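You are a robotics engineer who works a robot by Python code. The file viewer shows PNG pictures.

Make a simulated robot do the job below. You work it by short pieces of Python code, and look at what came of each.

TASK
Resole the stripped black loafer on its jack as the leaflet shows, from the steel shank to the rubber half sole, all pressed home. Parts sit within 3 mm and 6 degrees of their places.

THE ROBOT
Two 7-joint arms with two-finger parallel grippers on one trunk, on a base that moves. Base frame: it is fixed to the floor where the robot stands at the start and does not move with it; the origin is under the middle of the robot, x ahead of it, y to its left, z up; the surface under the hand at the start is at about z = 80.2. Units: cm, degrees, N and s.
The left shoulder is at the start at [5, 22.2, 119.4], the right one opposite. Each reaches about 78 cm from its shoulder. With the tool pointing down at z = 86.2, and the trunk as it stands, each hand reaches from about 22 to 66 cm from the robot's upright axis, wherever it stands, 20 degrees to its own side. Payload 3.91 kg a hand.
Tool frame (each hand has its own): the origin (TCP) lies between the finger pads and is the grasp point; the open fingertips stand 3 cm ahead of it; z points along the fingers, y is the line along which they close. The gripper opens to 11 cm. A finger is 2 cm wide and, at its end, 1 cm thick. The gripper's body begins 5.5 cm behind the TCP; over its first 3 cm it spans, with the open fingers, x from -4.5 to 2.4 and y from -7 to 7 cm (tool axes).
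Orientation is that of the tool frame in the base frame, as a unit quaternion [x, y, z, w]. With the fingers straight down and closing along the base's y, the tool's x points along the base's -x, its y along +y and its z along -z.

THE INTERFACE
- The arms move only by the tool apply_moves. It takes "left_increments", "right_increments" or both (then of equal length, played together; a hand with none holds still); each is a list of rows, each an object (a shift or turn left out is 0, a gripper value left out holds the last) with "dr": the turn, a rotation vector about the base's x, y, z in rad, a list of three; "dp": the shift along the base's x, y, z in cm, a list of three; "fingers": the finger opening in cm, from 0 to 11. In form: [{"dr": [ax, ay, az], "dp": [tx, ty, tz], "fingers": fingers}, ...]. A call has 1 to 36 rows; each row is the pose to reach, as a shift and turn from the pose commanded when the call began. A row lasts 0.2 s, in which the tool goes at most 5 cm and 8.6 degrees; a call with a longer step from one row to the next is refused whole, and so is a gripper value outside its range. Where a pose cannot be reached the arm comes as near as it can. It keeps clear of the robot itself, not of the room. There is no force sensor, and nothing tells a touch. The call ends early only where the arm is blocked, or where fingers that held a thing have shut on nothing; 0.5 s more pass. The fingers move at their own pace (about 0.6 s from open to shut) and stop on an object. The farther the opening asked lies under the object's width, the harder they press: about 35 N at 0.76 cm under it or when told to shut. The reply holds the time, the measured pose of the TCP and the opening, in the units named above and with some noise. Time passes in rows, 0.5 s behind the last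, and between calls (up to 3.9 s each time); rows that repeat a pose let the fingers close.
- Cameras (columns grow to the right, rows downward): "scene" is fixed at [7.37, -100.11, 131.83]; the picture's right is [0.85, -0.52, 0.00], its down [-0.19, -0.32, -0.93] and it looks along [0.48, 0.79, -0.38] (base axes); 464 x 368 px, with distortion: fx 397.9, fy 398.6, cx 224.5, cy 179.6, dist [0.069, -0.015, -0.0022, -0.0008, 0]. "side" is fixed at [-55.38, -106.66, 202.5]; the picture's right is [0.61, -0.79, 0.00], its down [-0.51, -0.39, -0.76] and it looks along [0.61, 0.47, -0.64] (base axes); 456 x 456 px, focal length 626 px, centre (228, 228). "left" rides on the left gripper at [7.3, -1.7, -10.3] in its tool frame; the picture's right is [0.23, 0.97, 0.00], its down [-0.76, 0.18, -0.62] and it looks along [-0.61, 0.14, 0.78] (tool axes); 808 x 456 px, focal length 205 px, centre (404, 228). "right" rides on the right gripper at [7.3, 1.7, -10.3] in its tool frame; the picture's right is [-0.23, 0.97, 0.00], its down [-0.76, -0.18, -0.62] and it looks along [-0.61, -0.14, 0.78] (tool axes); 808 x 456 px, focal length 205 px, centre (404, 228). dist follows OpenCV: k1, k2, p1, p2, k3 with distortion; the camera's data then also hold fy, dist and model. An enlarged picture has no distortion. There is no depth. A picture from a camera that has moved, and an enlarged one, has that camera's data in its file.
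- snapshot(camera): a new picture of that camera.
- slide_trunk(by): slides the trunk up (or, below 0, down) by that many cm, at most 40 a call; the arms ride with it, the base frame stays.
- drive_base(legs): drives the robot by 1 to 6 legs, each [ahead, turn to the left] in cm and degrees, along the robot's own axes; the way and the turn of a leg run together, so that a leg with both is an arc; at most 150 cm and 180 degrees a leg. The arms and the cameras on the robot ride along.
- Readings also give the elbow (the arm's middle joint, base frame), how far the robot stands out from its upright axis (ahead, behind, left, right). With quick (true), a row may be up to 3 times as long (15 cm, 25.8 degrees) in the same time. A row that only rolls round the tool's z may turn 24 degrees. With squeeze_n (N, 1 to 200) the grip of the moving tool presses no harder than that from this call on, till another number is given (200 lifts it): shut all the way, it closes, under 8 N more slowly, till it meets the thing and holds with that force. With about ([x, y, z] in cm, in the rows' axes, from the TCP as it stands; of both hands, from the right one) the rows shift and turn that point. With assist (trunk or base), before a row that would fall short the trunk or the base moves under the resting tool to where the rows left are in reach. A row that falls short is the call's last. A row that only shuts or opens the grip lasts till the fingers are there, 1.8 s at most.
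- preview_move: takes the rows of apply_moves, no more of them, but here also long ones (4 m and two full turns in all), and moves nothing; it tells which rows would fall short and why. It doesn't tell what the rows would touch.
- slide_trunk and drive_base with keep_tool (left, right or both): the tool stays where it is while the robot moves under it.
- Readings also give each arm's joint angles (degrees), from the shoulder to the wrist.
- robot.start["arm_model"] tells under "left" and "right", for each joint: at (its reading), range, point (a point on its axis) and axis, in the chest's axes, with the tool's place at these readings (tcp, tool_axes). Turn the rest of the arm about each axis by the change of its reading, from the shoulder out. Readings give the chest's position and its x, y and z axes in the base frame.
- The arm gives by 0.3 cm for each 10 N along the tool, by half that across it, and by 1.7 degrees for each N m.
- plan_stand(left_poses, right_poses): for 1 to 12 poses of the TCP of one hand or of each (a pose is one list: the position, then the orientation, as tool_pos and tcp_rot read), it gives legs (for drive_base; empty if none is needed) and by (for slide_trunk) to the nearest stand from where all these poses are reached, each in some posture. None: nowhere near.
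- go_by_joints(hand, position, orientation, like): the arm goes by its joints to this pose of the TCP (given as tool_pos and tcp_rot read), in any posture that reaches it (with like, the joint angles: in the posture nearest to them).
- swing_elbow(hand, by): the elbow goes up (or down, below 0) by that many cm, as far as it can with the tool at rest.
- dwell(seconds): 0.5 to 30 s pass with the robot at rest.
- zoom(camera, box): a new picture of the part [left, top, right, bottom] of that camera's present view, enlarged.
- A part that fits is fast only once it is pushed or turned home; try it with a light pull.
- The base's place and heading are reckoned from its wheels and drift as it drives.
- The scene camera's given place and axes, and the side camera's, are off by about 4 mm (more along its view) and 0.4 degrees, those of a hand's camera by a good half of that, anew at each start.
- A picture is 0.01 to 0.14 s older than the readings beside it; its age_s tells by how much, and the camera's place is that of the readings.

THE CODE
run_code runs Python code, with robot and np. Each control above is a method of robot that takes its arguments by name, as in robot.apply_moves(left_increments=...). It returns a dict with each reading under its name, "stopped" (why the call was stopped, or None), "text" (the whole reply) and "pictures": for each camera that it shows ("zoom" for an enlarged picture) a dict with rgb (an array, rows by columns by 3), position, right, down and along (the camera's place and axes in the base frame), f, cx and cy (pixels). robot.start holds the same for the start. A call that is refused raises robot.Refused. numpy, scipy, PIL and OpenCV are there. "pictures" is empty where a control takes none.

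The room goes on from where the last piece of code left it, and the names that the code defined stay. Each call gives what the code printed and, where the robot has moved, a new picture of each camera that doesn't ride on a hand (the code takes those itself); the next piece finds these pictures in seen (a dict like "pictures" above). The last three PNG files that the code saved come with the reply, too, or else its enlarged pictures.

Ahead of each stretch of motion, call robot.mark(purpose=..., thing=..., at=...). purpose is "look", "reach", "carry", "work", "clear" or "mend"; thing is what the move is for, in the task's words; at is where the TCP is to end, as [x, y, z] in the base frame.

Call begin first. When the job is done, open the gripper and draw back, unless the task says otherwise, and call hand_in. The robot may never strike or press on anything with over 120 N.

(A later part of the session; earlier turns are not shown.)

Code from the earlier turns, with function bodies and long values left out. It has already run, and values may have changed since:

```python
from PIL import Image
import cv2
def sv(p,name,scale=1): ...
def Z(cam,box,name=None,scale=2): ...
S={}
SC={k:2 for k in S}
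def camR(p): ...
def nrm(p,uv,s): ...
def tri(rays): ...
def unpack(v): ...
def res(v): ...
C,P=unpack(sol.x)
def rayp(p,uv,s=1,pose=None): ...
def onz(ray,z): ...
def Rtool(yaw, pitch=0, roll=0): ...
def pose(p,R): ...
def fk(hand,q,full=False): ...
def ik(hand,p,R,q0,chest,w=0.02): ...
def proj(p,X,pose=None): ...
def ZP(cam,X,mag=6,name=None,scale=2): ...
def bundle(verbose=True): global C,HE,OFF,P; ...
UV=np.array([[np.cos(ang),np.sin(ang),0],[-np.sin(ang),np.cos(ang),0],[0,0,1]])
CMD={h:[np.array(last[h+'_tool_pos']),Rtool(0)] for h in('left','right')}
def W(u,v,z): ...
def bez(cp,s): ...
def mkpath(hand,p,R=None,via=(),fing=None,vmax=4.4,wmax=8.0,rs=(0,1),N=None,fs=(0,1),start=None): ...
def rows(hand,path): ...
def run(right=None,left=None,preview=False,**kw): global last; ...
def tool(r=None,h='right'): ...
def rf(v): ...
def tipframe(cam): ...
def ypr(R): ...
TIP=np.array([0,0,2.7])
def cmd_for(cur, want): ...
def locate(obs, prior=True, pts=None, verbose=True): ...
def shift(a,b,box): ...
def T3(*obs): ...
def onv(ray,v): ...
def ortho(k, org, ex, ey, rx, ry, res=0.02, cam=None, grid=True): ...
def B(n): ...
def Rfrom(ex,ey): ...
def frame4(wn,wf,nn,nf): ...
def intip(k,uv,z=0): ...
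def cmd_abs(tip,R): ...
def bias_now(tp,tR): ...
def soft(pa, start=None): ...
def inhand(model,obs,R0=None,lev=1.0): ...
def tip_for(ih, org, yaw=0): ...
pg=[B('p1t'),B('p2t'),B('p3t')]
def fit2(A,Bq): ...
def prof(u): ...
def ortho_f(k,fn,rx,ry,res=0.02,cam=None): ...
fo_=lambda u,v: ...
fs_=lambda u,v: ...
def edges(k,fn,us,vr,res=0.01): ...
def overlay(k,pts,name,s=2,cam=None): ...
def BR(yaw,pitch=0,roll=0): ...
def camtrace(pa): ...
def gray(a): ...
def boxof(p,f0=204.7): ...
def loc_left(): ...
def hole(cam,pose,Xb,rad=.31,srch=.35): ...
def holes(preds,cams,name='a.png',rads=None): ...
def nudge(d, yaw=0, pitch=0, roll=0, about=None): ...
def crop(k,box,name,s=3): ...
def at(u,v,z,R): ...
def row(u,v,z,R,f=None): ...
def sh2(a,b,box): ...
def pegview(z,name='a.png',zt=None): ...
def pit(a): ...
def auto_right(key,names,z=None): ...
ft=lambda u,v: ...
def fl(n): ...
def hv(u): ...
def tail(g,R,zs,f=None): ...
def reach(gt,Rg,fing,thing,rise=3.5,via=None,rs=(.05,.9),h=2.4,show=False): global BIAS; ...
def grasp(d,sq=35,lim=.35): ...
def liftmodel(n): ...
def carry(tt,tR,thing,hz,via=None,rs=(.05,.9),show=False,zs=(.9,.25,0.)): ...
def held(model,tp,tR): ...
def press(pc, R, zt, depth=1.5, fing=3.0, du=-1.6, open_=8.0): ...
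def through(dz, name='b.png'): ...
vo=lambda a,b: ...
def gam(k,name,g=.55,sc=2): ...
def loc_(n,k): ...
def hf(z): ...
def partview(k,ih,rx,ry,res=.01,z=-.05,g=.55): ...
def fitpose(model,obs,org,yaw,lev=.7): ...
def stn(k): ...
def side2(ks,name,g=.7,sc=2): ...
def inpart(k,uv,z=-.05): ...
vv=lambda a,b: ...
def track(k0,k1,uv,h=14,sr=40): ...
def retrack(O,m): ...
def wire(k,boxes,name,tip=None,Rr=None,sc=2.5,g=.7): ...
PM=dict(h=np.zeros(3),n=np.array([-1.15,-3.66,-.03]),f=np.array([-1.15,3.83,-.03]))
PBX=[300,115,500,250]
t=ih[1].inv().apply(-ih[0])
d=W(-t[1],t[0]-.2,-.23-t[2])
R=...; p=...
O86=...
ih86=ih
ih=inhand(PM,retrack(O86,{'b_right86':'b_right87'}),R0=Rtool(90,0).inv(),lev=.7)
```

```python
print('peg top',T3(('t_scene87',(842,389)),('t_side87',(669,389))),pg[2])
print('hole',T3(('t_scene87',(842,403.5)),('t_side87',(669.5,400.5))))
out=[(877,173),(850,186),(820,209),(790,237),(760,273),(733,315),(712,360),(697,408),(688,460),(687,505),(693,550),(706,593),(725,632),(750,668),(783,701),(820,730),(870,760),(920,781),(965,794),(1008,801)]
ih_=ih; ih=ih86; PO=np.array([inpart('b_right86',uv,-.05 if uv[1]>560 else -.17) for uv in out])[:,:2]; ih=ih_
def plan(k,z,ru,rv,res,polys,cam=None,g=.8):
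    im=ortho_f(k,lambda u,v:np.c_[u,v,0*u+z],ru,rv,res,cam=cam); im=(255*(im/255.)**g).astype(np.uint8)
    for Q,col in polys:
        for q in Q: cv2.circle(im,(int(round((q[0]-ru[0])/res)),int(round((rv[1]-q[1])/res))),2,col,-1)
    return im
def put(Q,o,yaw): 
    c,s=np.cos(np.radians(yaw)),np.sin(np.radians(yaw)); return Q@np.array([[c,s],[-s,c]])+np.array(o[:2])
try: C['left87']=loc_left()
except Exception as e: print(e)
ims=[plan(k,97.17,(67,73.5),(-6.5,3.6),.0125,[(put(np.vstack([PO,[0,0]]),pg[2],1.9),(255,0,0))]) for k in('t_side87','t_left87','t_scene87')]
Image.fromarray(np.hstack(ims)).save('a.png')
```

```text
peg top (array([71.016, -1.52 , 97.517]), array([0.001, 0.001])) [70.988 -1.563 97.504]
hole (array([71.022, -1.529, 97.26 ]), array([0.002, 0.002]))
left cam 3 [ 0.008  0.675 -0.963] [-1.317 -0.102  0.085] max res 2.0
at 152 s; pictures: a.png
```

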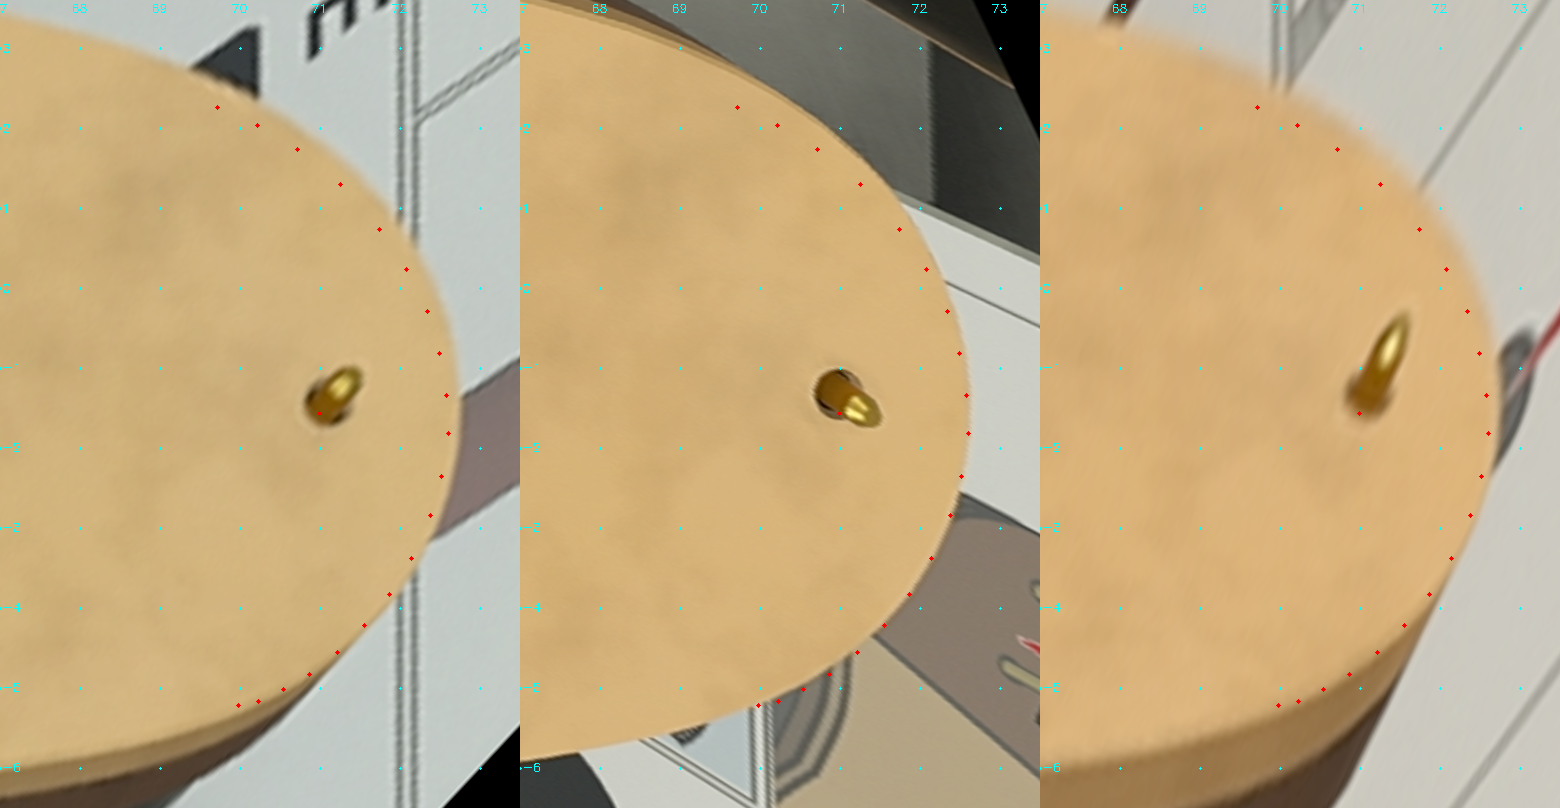

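```python
OP=np.array([71.02,-1.525,97.56]); YP=1.5
BIAS=W(-.2,.2,-.02)
tt,tRr=tip_for(ih,OP,YP); print(UV@tt,ypr(tRr))
vv=lambda a,b:[a+W(0,2.5,9),a+W(0,3,20),b+W(-8,9,2.5),b+W(-1.5,1,2)]
g,R=cmd_abs(tt,tRr); hov=g+[0,0,2.6]; p0,R0_=CMD['right']; up=(p0+[0,0,1.2],R0_)
pa=[(up[0],R0_,None)]+mkpath('right',hov,R,via=vv(up[0],hov),rs=(.17,.92),start=up)+tail(g+[0,0,.8],R,(.9,.25,0.))
camtrace(pa)
# clearance of plate and gripper body to a box round the loafer
def clr(pa,pts):
    o=[]
    for p,R,f in pa:
        X=(UV@(p+R.apply(pts)).T).T; d=np.maximum(np.array([45.6,-6.3,87])-X,X-np.c_[0*X[:,0]+72.8,np.interp(X[:,0],[54,62],[2.9,3.8]),0*X[:,0]+97.5]); o.append(np.linalg.norm(np.maximum(d,0),axis=1).min())
    return np.round(o,1)
body=np.array([[x,y,z] for x in(-2.4,0,2.4) for y in(-5.6,0,5.6) for z in(-5.5,-8,-11)]+[[10.2,1.8,-10]]); plate=np.array([ih[1].apply(np.r_[q,-.3])+ih[0]+TIP for q in PO])
print(clr(pa,body),clr(pa,plate))
print(robot.preview_move(right_increments=rows('right',pa))['text'])
```

```text
[71.259 -1.579 97.367] [79.766 -0.105 -0.097]
[[ 51.8   9.6  82.9  41.6  11.4  97.1]
 [ 51.8   9.9  84.3  41.6  11.7  98.5]
 [ 51.9  10.5  87.1  41.7  12.3 101.3]
 [ 52.4  11.   91.   42.1  12.6 105.2]
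 [ 53.   11.   93.5  42.7  11.2 107.7]
 [ 54.   10.7  95.7  43.8   9.5 109.9]
 [ 55.4  10.2  97.6  45.3   7.6 111.8]
 [ 57.    9.3  99.1  47.4   5.4 113.3]
 [ 58.8   8.2 100.2  49.8   3.1 114.4]
 [ 60.8   7.  100.9  52.6   0.6 115.1]
 [ 62.8   5.5 101.4  55.6  -1.8 115.6]
 [ 64.9   4.  101.6  58.6  -4.3 115.8]
 [ 66.7   2.4 101.6  61.7  -6.6 115.8]
 [ 68.4   1.  101.4  64.6  -8.6 115.6]
 [ 69.8  -0.3 101.   67.3 -10.3 115.2]
 [ 70.5  -1.  100.7  69.  -11.2 114.9]
 [ 71.5  -1.8 100.   69.9 -12.  114.2]
 [ 71.5  -1.8  99.1  69.9 -12.  113.3]
 [ 71.5  -1.8  98.4  69.9 -12.  112.7]
 [ 71.5  -1.8  98.2  69.9 -12.  112.4]]
[ 1.1  1.4  2.   3.   4.8  6.7  8.4  9.8 10.9 11.6 12.1 12.3 12.3 12.  11.7 11.4 10.7  9.8  9.1  8.9] [6.8 6.3 6.3 6.7 6.7 6.4 5.7 4.8 4.  3.6 3.8 4.  4.  3.7 3.4 3.1 2.4 1.5 0.8 0.6]
every row is in reach
at 152 s; pictures: scene, side
```

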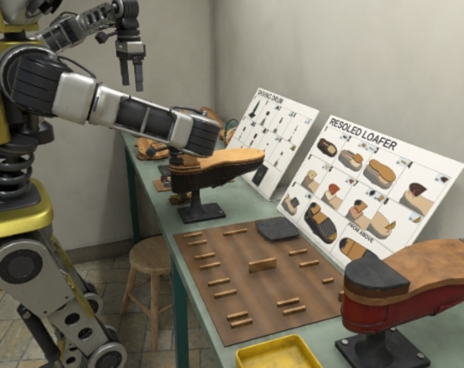

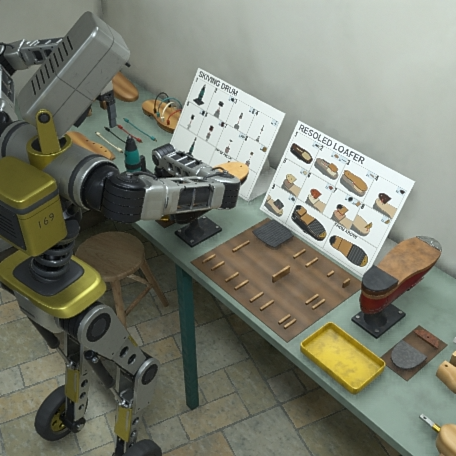

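```python
r=carry(tt,tRr,'brass toe plate',.8,via=vv,rs=(.17,.92))
CL=loc_left(); C['left88']=CL
S['a_left88']=ZP('left',W(70.8,-1.5,97.8),7); gam('a_left88','b.png',.8)
S['b_right88']=Z('right',PBX); gam('b_right88','a.png',.7)
S['b_scene88']=ZP('scene',W(70.5,-1.5,97.8),13); gam('b_scene88','c.png',.8)
S['b_side88']=ZP('side',W(70.5,-1.5,97.8),13); SC['b_side88']=2
```

```text
right n 20 t 156.1 pos [69.71, -15.76, 100.96] err [0.016 0.102 0.073] rot [ 0.121  0.078 -0.294] w 2.62 q [86.3, 21.7, -81.5, 59.7, 83.4, -94.4, -42.5] el [46.0, -31.44, 117.94] chest 119.59
left cam 6 [ 0.082  0.7   -0.636] [-1.076  0.046  0.051] max res 3.2
at 156 s; pictures: scene, side, b.png, a.png, c.png
```

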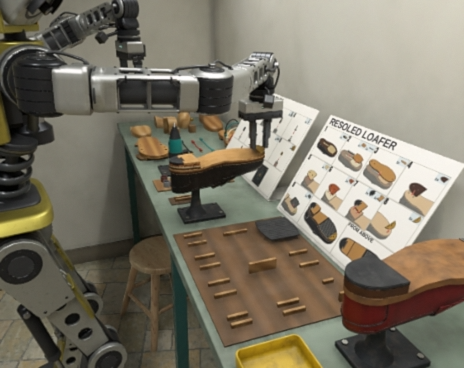

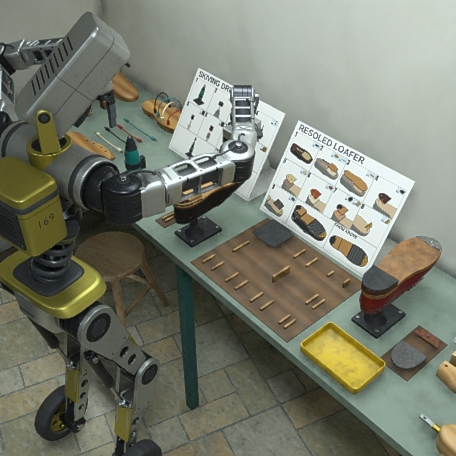

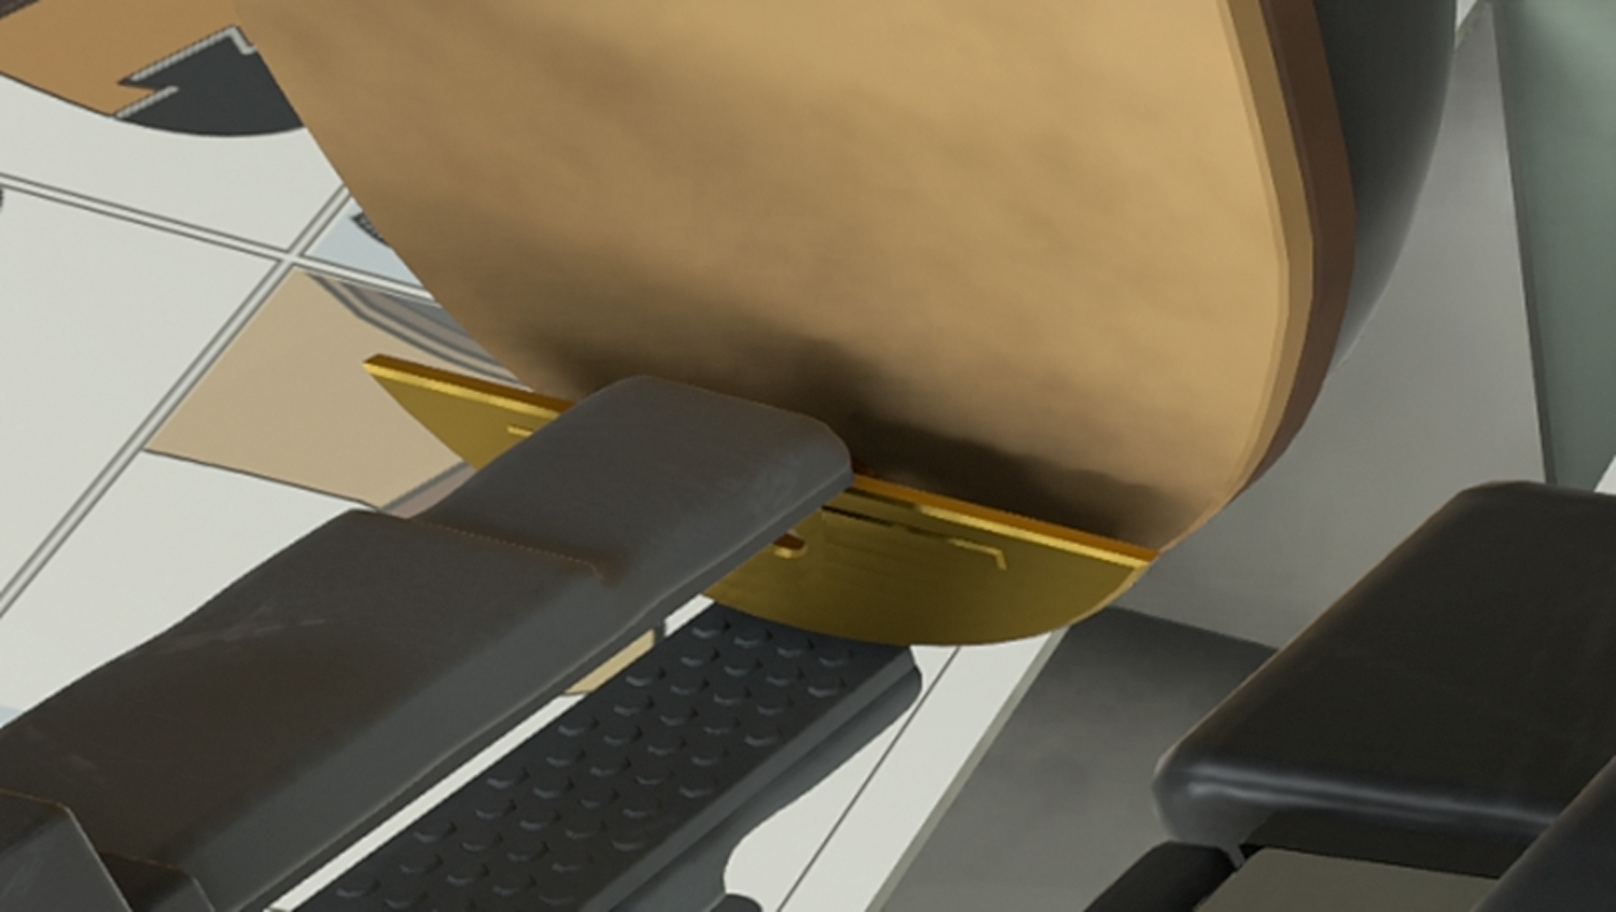

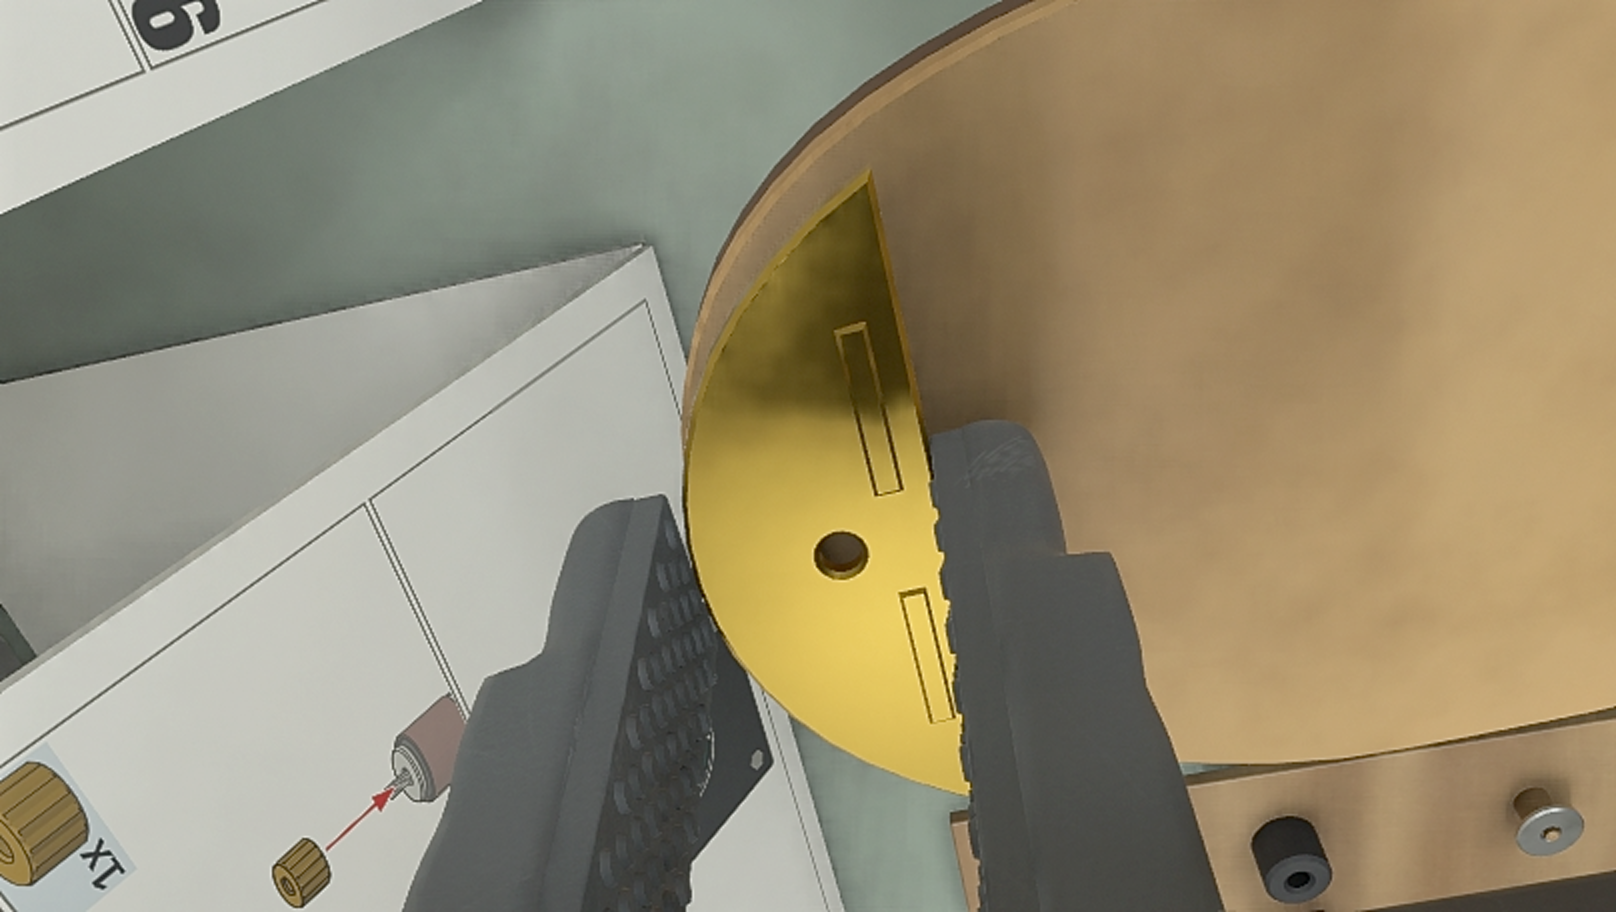

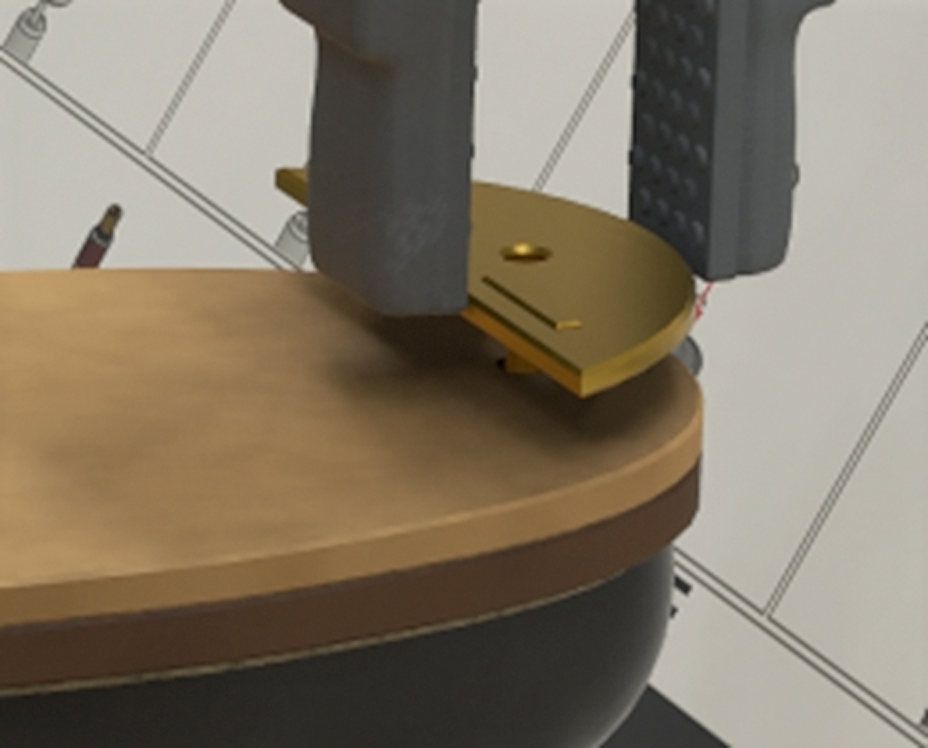

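```python
O88={'a_left88':dict(n=(363,364),f=(1150,561)),'b_scene88':dict(n=(583,375),f=(277,173),h=(526,253))}
eP=fitpose(PM,O88,OP,YP,lev=.5)
S['t_left88']=Z('left',boxof(S['t_left87'])); SC['t_left88']=2
ds=[np.array(track('t_left87','t_left88',uv,14,30))-uv for uv in((379,540),(258,706),(330,348),(80,358))]; print(np.round(ds,1))
d=np.mean(ds,0)
print('hole',T3(('t_left88',np.array((855,723))+d),('t_scene87',(842,403.5))),'top',T3(('t_left88',np.array((839,734))+d),('t_scene87',(842,389))))
ih=inhand(PM,retrack(O86,{'b_right86':'b_right88'}),R0=Rtool(90,0).inv(),lev=.7)
dzz=.3+eP[2]
im=partview('b_right88',ih,(-5,2.6),(-5,5),res=.0125,z=-dzz-.05,g=.7)
for q in np.vstack([PO,[0,0]]): cv2.circle(im,(int((q[0]+5)/.0125),int((5-q[1])/.0125)),2,(255,0,0),-1)
im2=plan('t_left88',97.21,(65.6,73.2),(-6.5,3.5),.0125,[(put(np.vstack([PO,[0,0]]),OP+eP[:3],YP+eP[5]),(255,0,0))])
Image.fromarray(np.hstack([im,im2])).save('a.png')
```

```text
off uvz [0.105 0.322 0.76 ] roll/nose-down/yaw [-0.368 -0.372  0.291] res [('n', 0.8), ('f', 16.8), ('n', 2.1), ('f', 1.2), ('h', 3.1)]
[[ 0.7 -0.1]
 [ 0.9 -0.2]
 [ 1.2  0.5]
 [ 1.   0. ]]
hole (array([71.114, -1.317, 97.176]), array([0.008, 0.008])) top (array([71.106, -1.312, 97.434]), array([0.01, 0.01]))
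tip in part [ 0.265  0.079 -0.452] rot [-0.836 -0.171 -0.246] res {'h': 5.4, 'n': 1.5, 'r1': 3.6, 'r2': 1.8, 'r3': 1.2, 'r4': 1.3, 'r5': 1.1, 'r7': 1.7}
at 156 s; pictures: a.png
```

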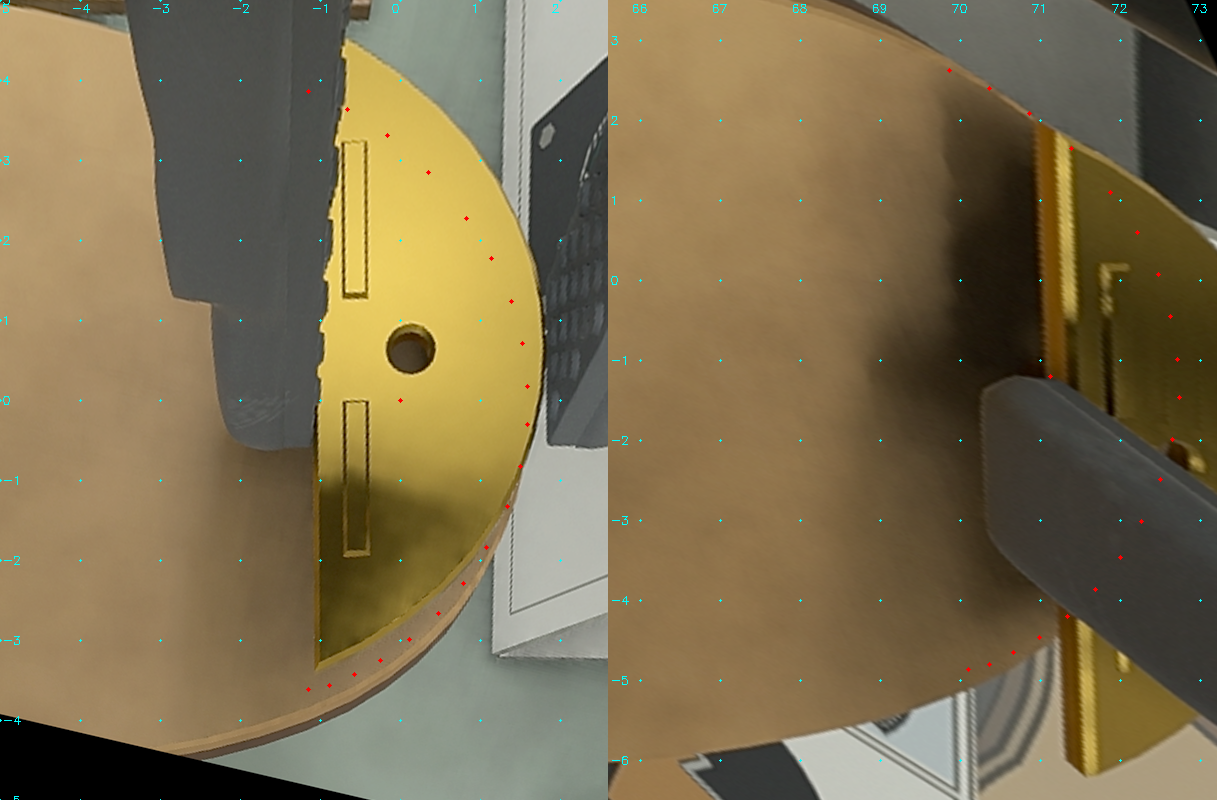

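```python
ih=inhand(PM,retrack(O86,{'b_right86':'b_right87'}),R0=Rtool(90,0).inv(),lev=.7)
def tiles(L,name,h=20,m=8,g=.7):
    ims=[]
    for k,uv in L:
        s=SC.get(k,2); im=cv2.resize((255*(S[k]['rgb']/255.)**g).astype(np.uint8),None,fx=s,fy=s,interpolation=cv2.INTER_CUBIC)
        t=cv2.resize(cv2.getRectSubPix(im,(2*h+1,2*h+1),(float(uv[0]),float(uv[1]))),None,fx=m,fy=m,interpolation=cv2.INTER_CUBIC); c=int((h+.5)*m)
        cv2.drawMarker(t,(c,c),(255,0,0),cv2.MARKER_CROSS,14,1); ims.append(t)
    while len(ims)%4: ims.append(0*ims[0])
    Image.fromarray(np.vstack([np.hstack(ims[i:i+4]) for i in range(0,len(ims),4)])).save(name)
tiles([(k,uv) for k,d in O88.items() for uv in d.values()]+[('t_left87',(855,723)),('t_left87',(839,734)),('t_scene87',(842,403.5))],'b.png',25,7)
print(T3(('a_left88',(363,364)),('b_scene88',(583,375))),T3(('a_left88',(1150,561)),('b_scene88',(277,173))))
im=partview('b_right88',ih,(-8,2.6),(-5.5,5.5),res=.0125,z=-.3-.84-.05,g=.7)
for q in np.vstack([PO,[0,0]]): cv2.circle(im,(int((q[0]+8)/.0125),int((5.5-q[1])/.0125)),2,(255,0,0),-1)
Image.fromarray(im).save('a.png')
```

```text
tip in part [ 0.238 -0.06  -0.193] rot [0.106 0.097 0.334] res {'h': 0.8, 'n': 0.1, 'r1': 0.3, 'r2': 1.0, 'r3': 0.7, 'r4': 0.4, 'r5': 0.2, 'r7': 0.4}
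(array([70.099, -4.918, 98.288]), array([0.008, 0.008])) (array([69.892,  2.722, 98.198]), array([0.041, 0.041]))
at 156 s; pictures: b.png, a.png
```

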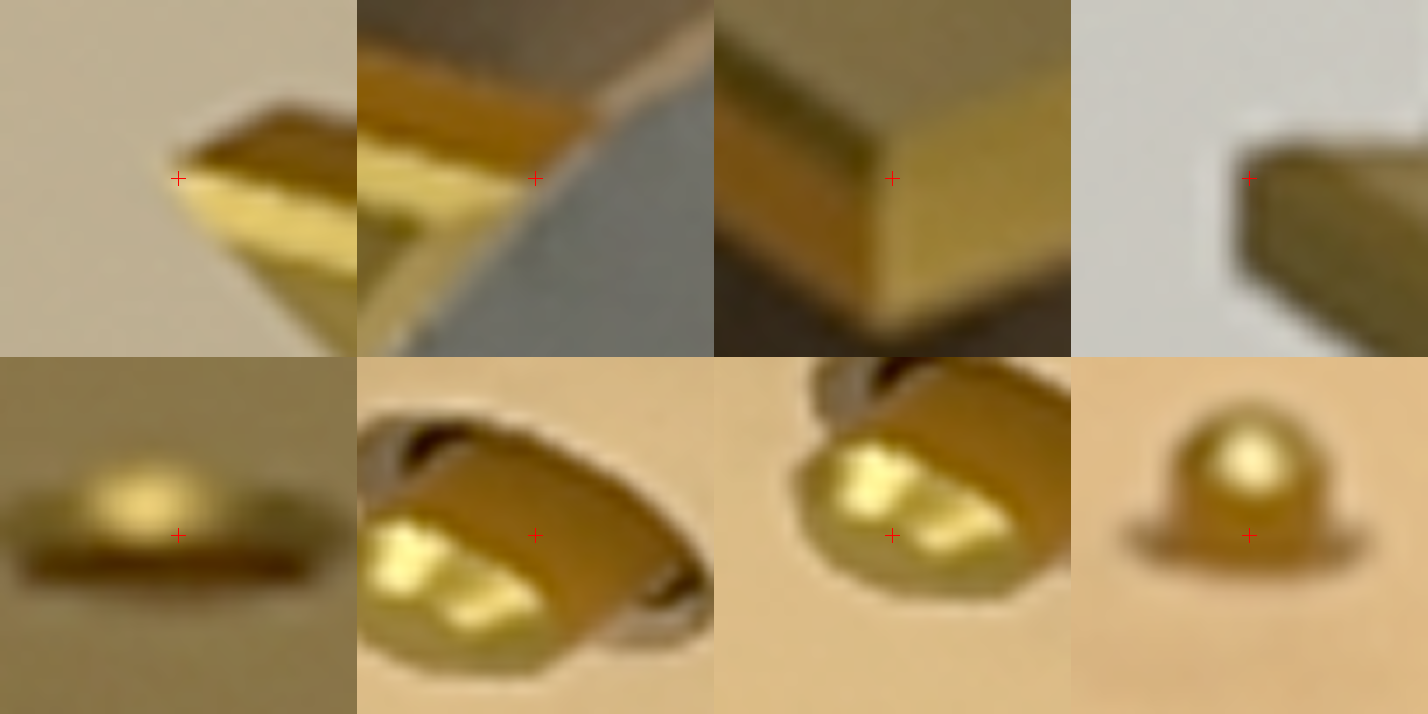

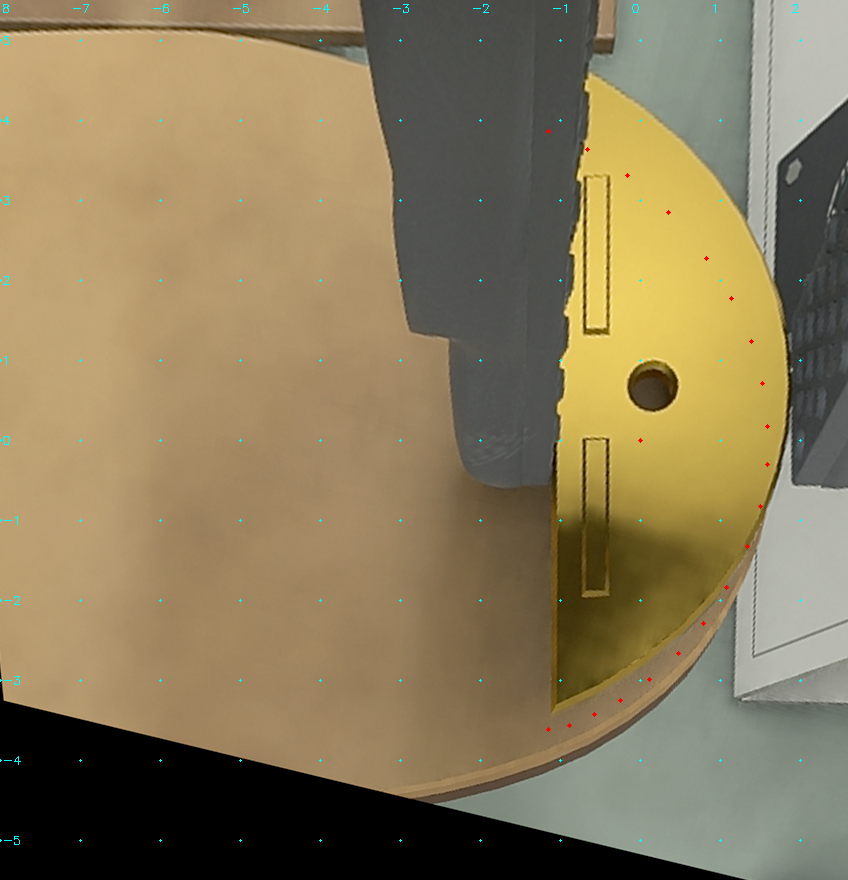

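```python
p,R=nudge([-.03,-.15,0])
robot.mark(purpose='carry',thing='brass toe plate',at=[float(x) for x in p+[0,0,-.85]])
r=run([(p+[0,0,-z],R,None) for z in(.15,.42,.66,.84)])
CL=loc_left(); C['left89']=CL
S['a_left89']=Z('left',boxof(S['a_left88'])); gam('a_left89','b.png',.8)
S['b_right89']=Z('right',PBX); gam('b_right89','a.png',.7)
S['b_scene89']=ZP('scene',W(70.5,-1.5,97.8),13); gam('b_scene89','c.png',.8)
```

```text
right n 4 t 157.1 pos [69.74, -15.87, 100.09] err [0.105 0.133 0.043] rot [ 0.121  0.078 -0.294] w 2.62 q [86.6, 22.2, -83.9, 60.0, 84.9, -92.5, -42.5] el [45.75, -31.54, 117.74] chest 119.38
left cam 6 [ 0.078  0.729 -0.612] [-1.093  0.043  0.046] max res 2.8
at 157 s; pictures: scene, side, b.png, a.png, c.png
```

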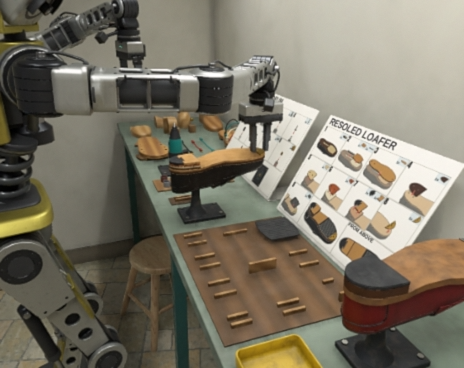

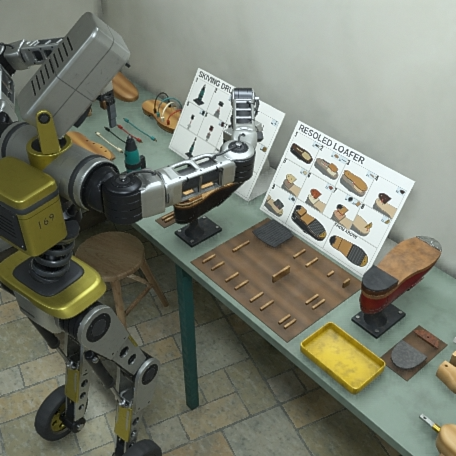

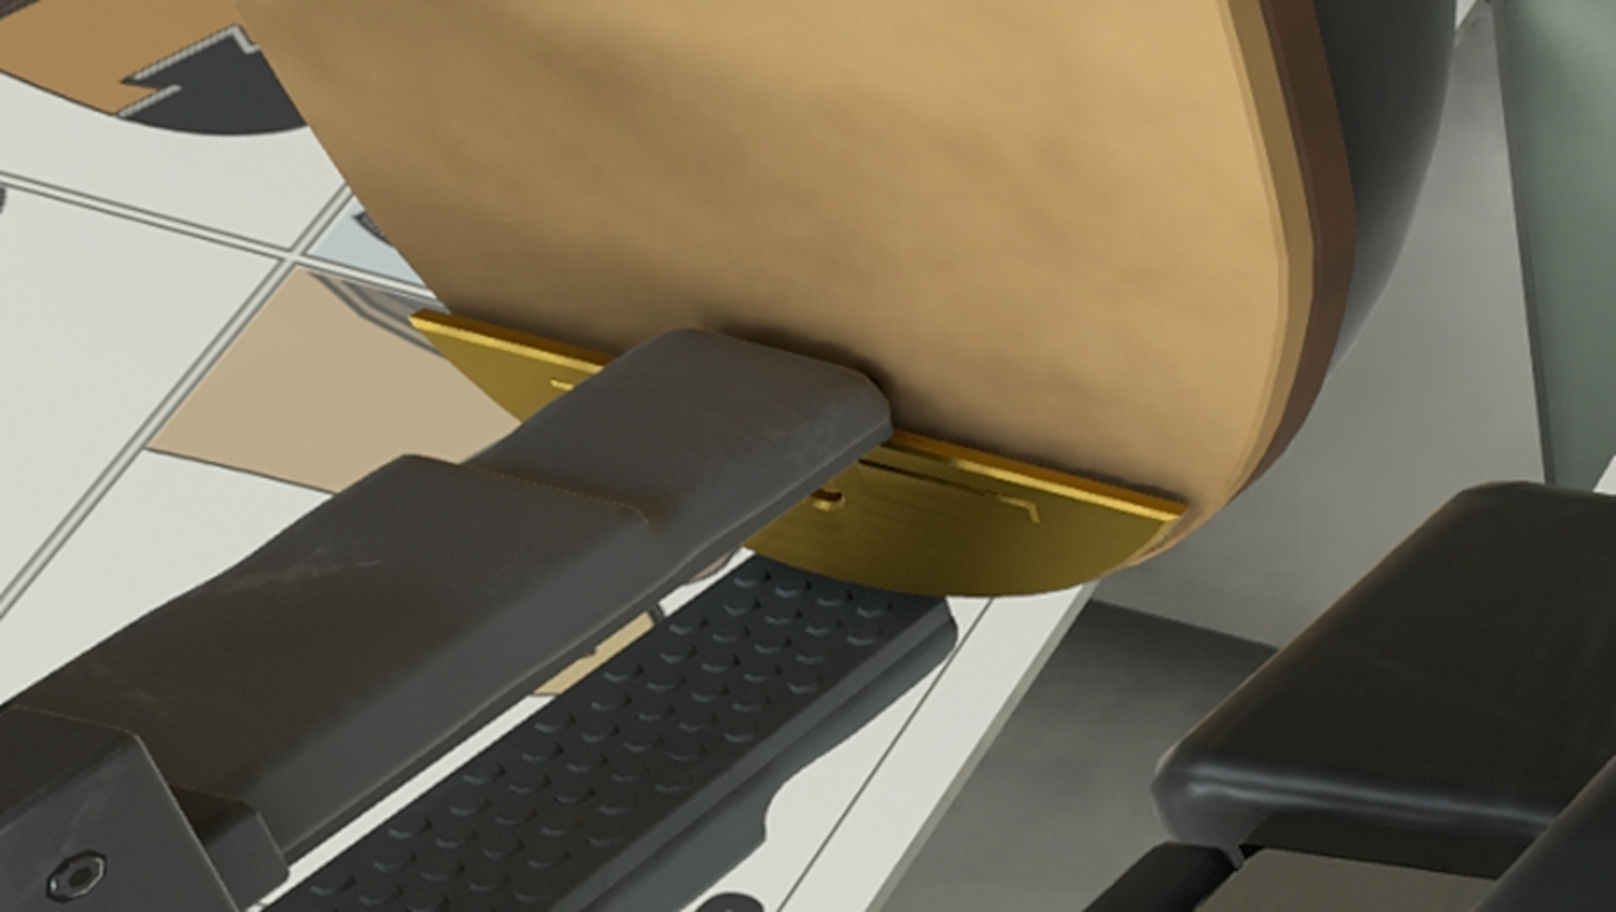

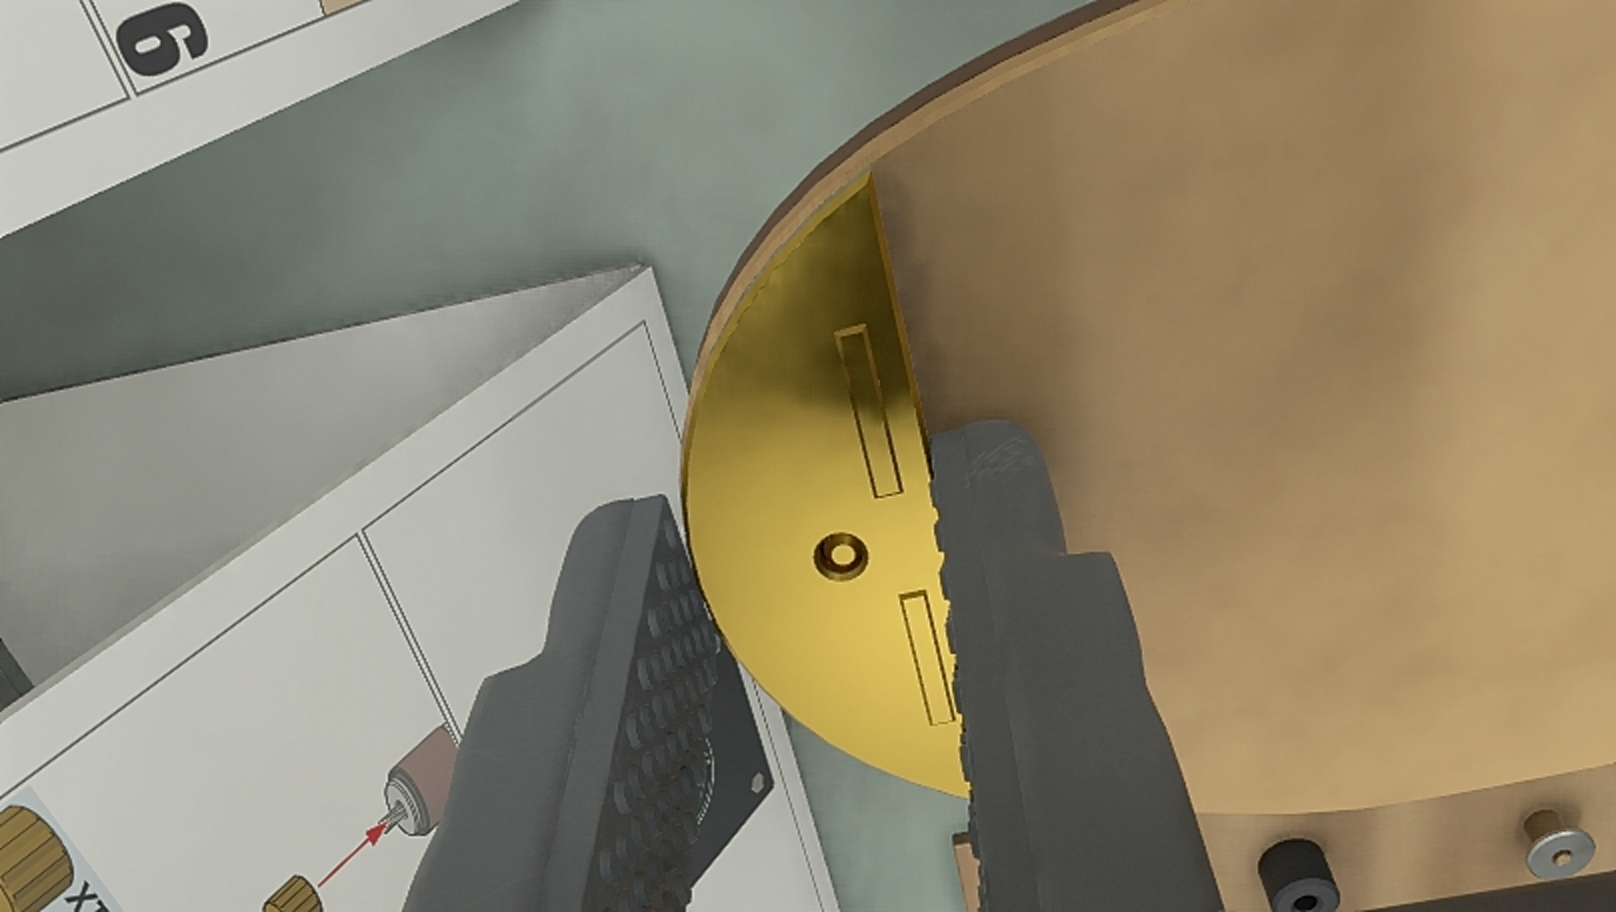

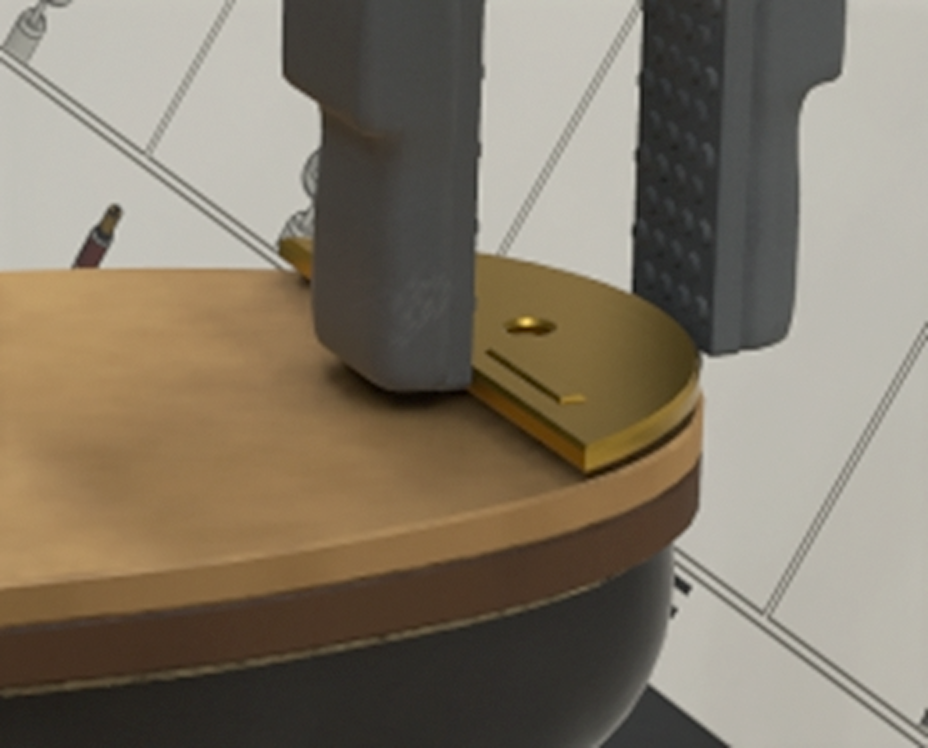

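```python
S['w_scene89']=ZP('scene',W(59,-1.5,94),4); SC['w_scene89']=2
p,R=CMD['right']; pG=p+W(-.02,0,-.08); RG=R
pc=pG+W(-.1,0,.2)
robot.mark(purpose='work',thing='brass toe plate',at=[float(x) for x in pc])
r=run([(pG,R,None),(pG,R,3.3),(pG+[0,0,.65],R,3.3),(pc+[0,0,.55],R,.6),(pc+[0,0,.35],R,.6),(pc+[0,0,.05],R,.6),(pc+[0,0,-.35],R,.6)])
S['w_scene90']=ZP('scene',W(59,-1.5,94),4); gam('w_scene90','b.png',.8)
S['b_scene90']=ZP('scene',W(70.5,-1.5,97.8),13); gam('b_scene90','c.png',.8)
hu=proj(S['w_scene89'],W(49,-4.2,97.2),C['scene'])[0]*2
print('heel moved px',np.array(track('w_scene89','w_scene90',hu,12,30))-hu)
```

```text
right n 7 t 158.9 pos [69.44, -15.92, 100.02] err [-0.077  0.06   0.203] rot [ 0.18  -0.172 -0.205] w 2.62 q [86.4, 22.7, -83.6, 60.8, 84.5, -92.5, -42.1] el [45.62, -32.02, 117.88] chest 119.39
heel moved px [-1.079 -0.146]
at 159 s; pictures: scene, side, b.png, c.png
```

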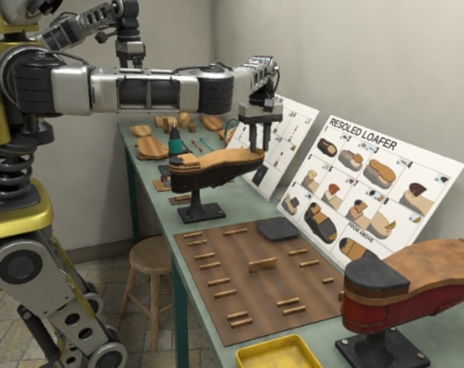

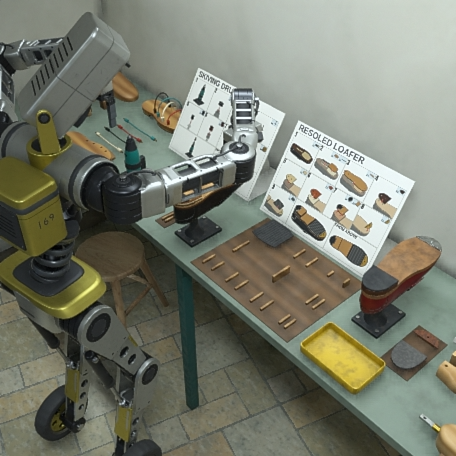

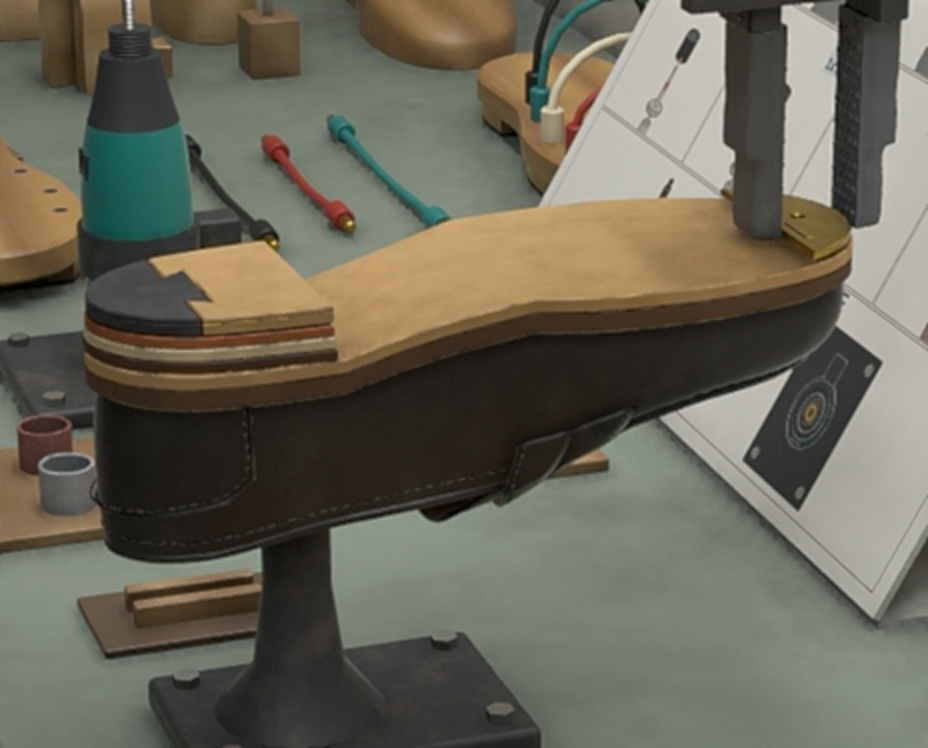

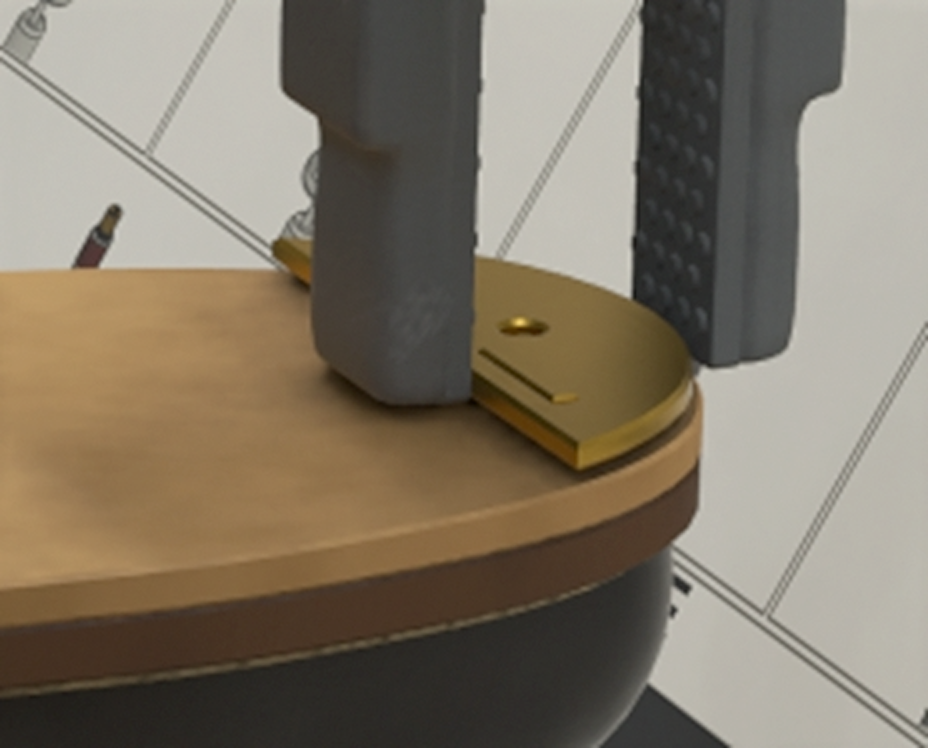

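```python
p,R=CMD['right']
pq=p+[0,0,.17]; pc=p+W(0,0,.2+.3)
robot.mark(purpose='work',thing='brass toe plate',at=[float(x) for x in pc])
r=run([(p,R,3.4),(pc+[0,0,.35],R,3.4),(pc+[0,0,.55],R,3.4)])
S['b_scene91']=ZP('scene',W(70.5,-1.5,97.8),13); gam('b_scene91','a.png',.8)
S['b_right91']=Z('right',PBX); gam('b_right91','b.png',.7)
```

```text
right n 3 t 160.0 pos [69.5, -15.77, 100.75] err [-0.017  0.21  -0.117] rot [ 0.18  -0.172 -0.205] w 3.34 q [87.0, 22.6, -83.2, 61.0, 84.8, -93.4, -41.9] el [45.22, -31.92, 118.21] chest 119.38
at 160 s; pictures: scene, side, a.png, b.png
```

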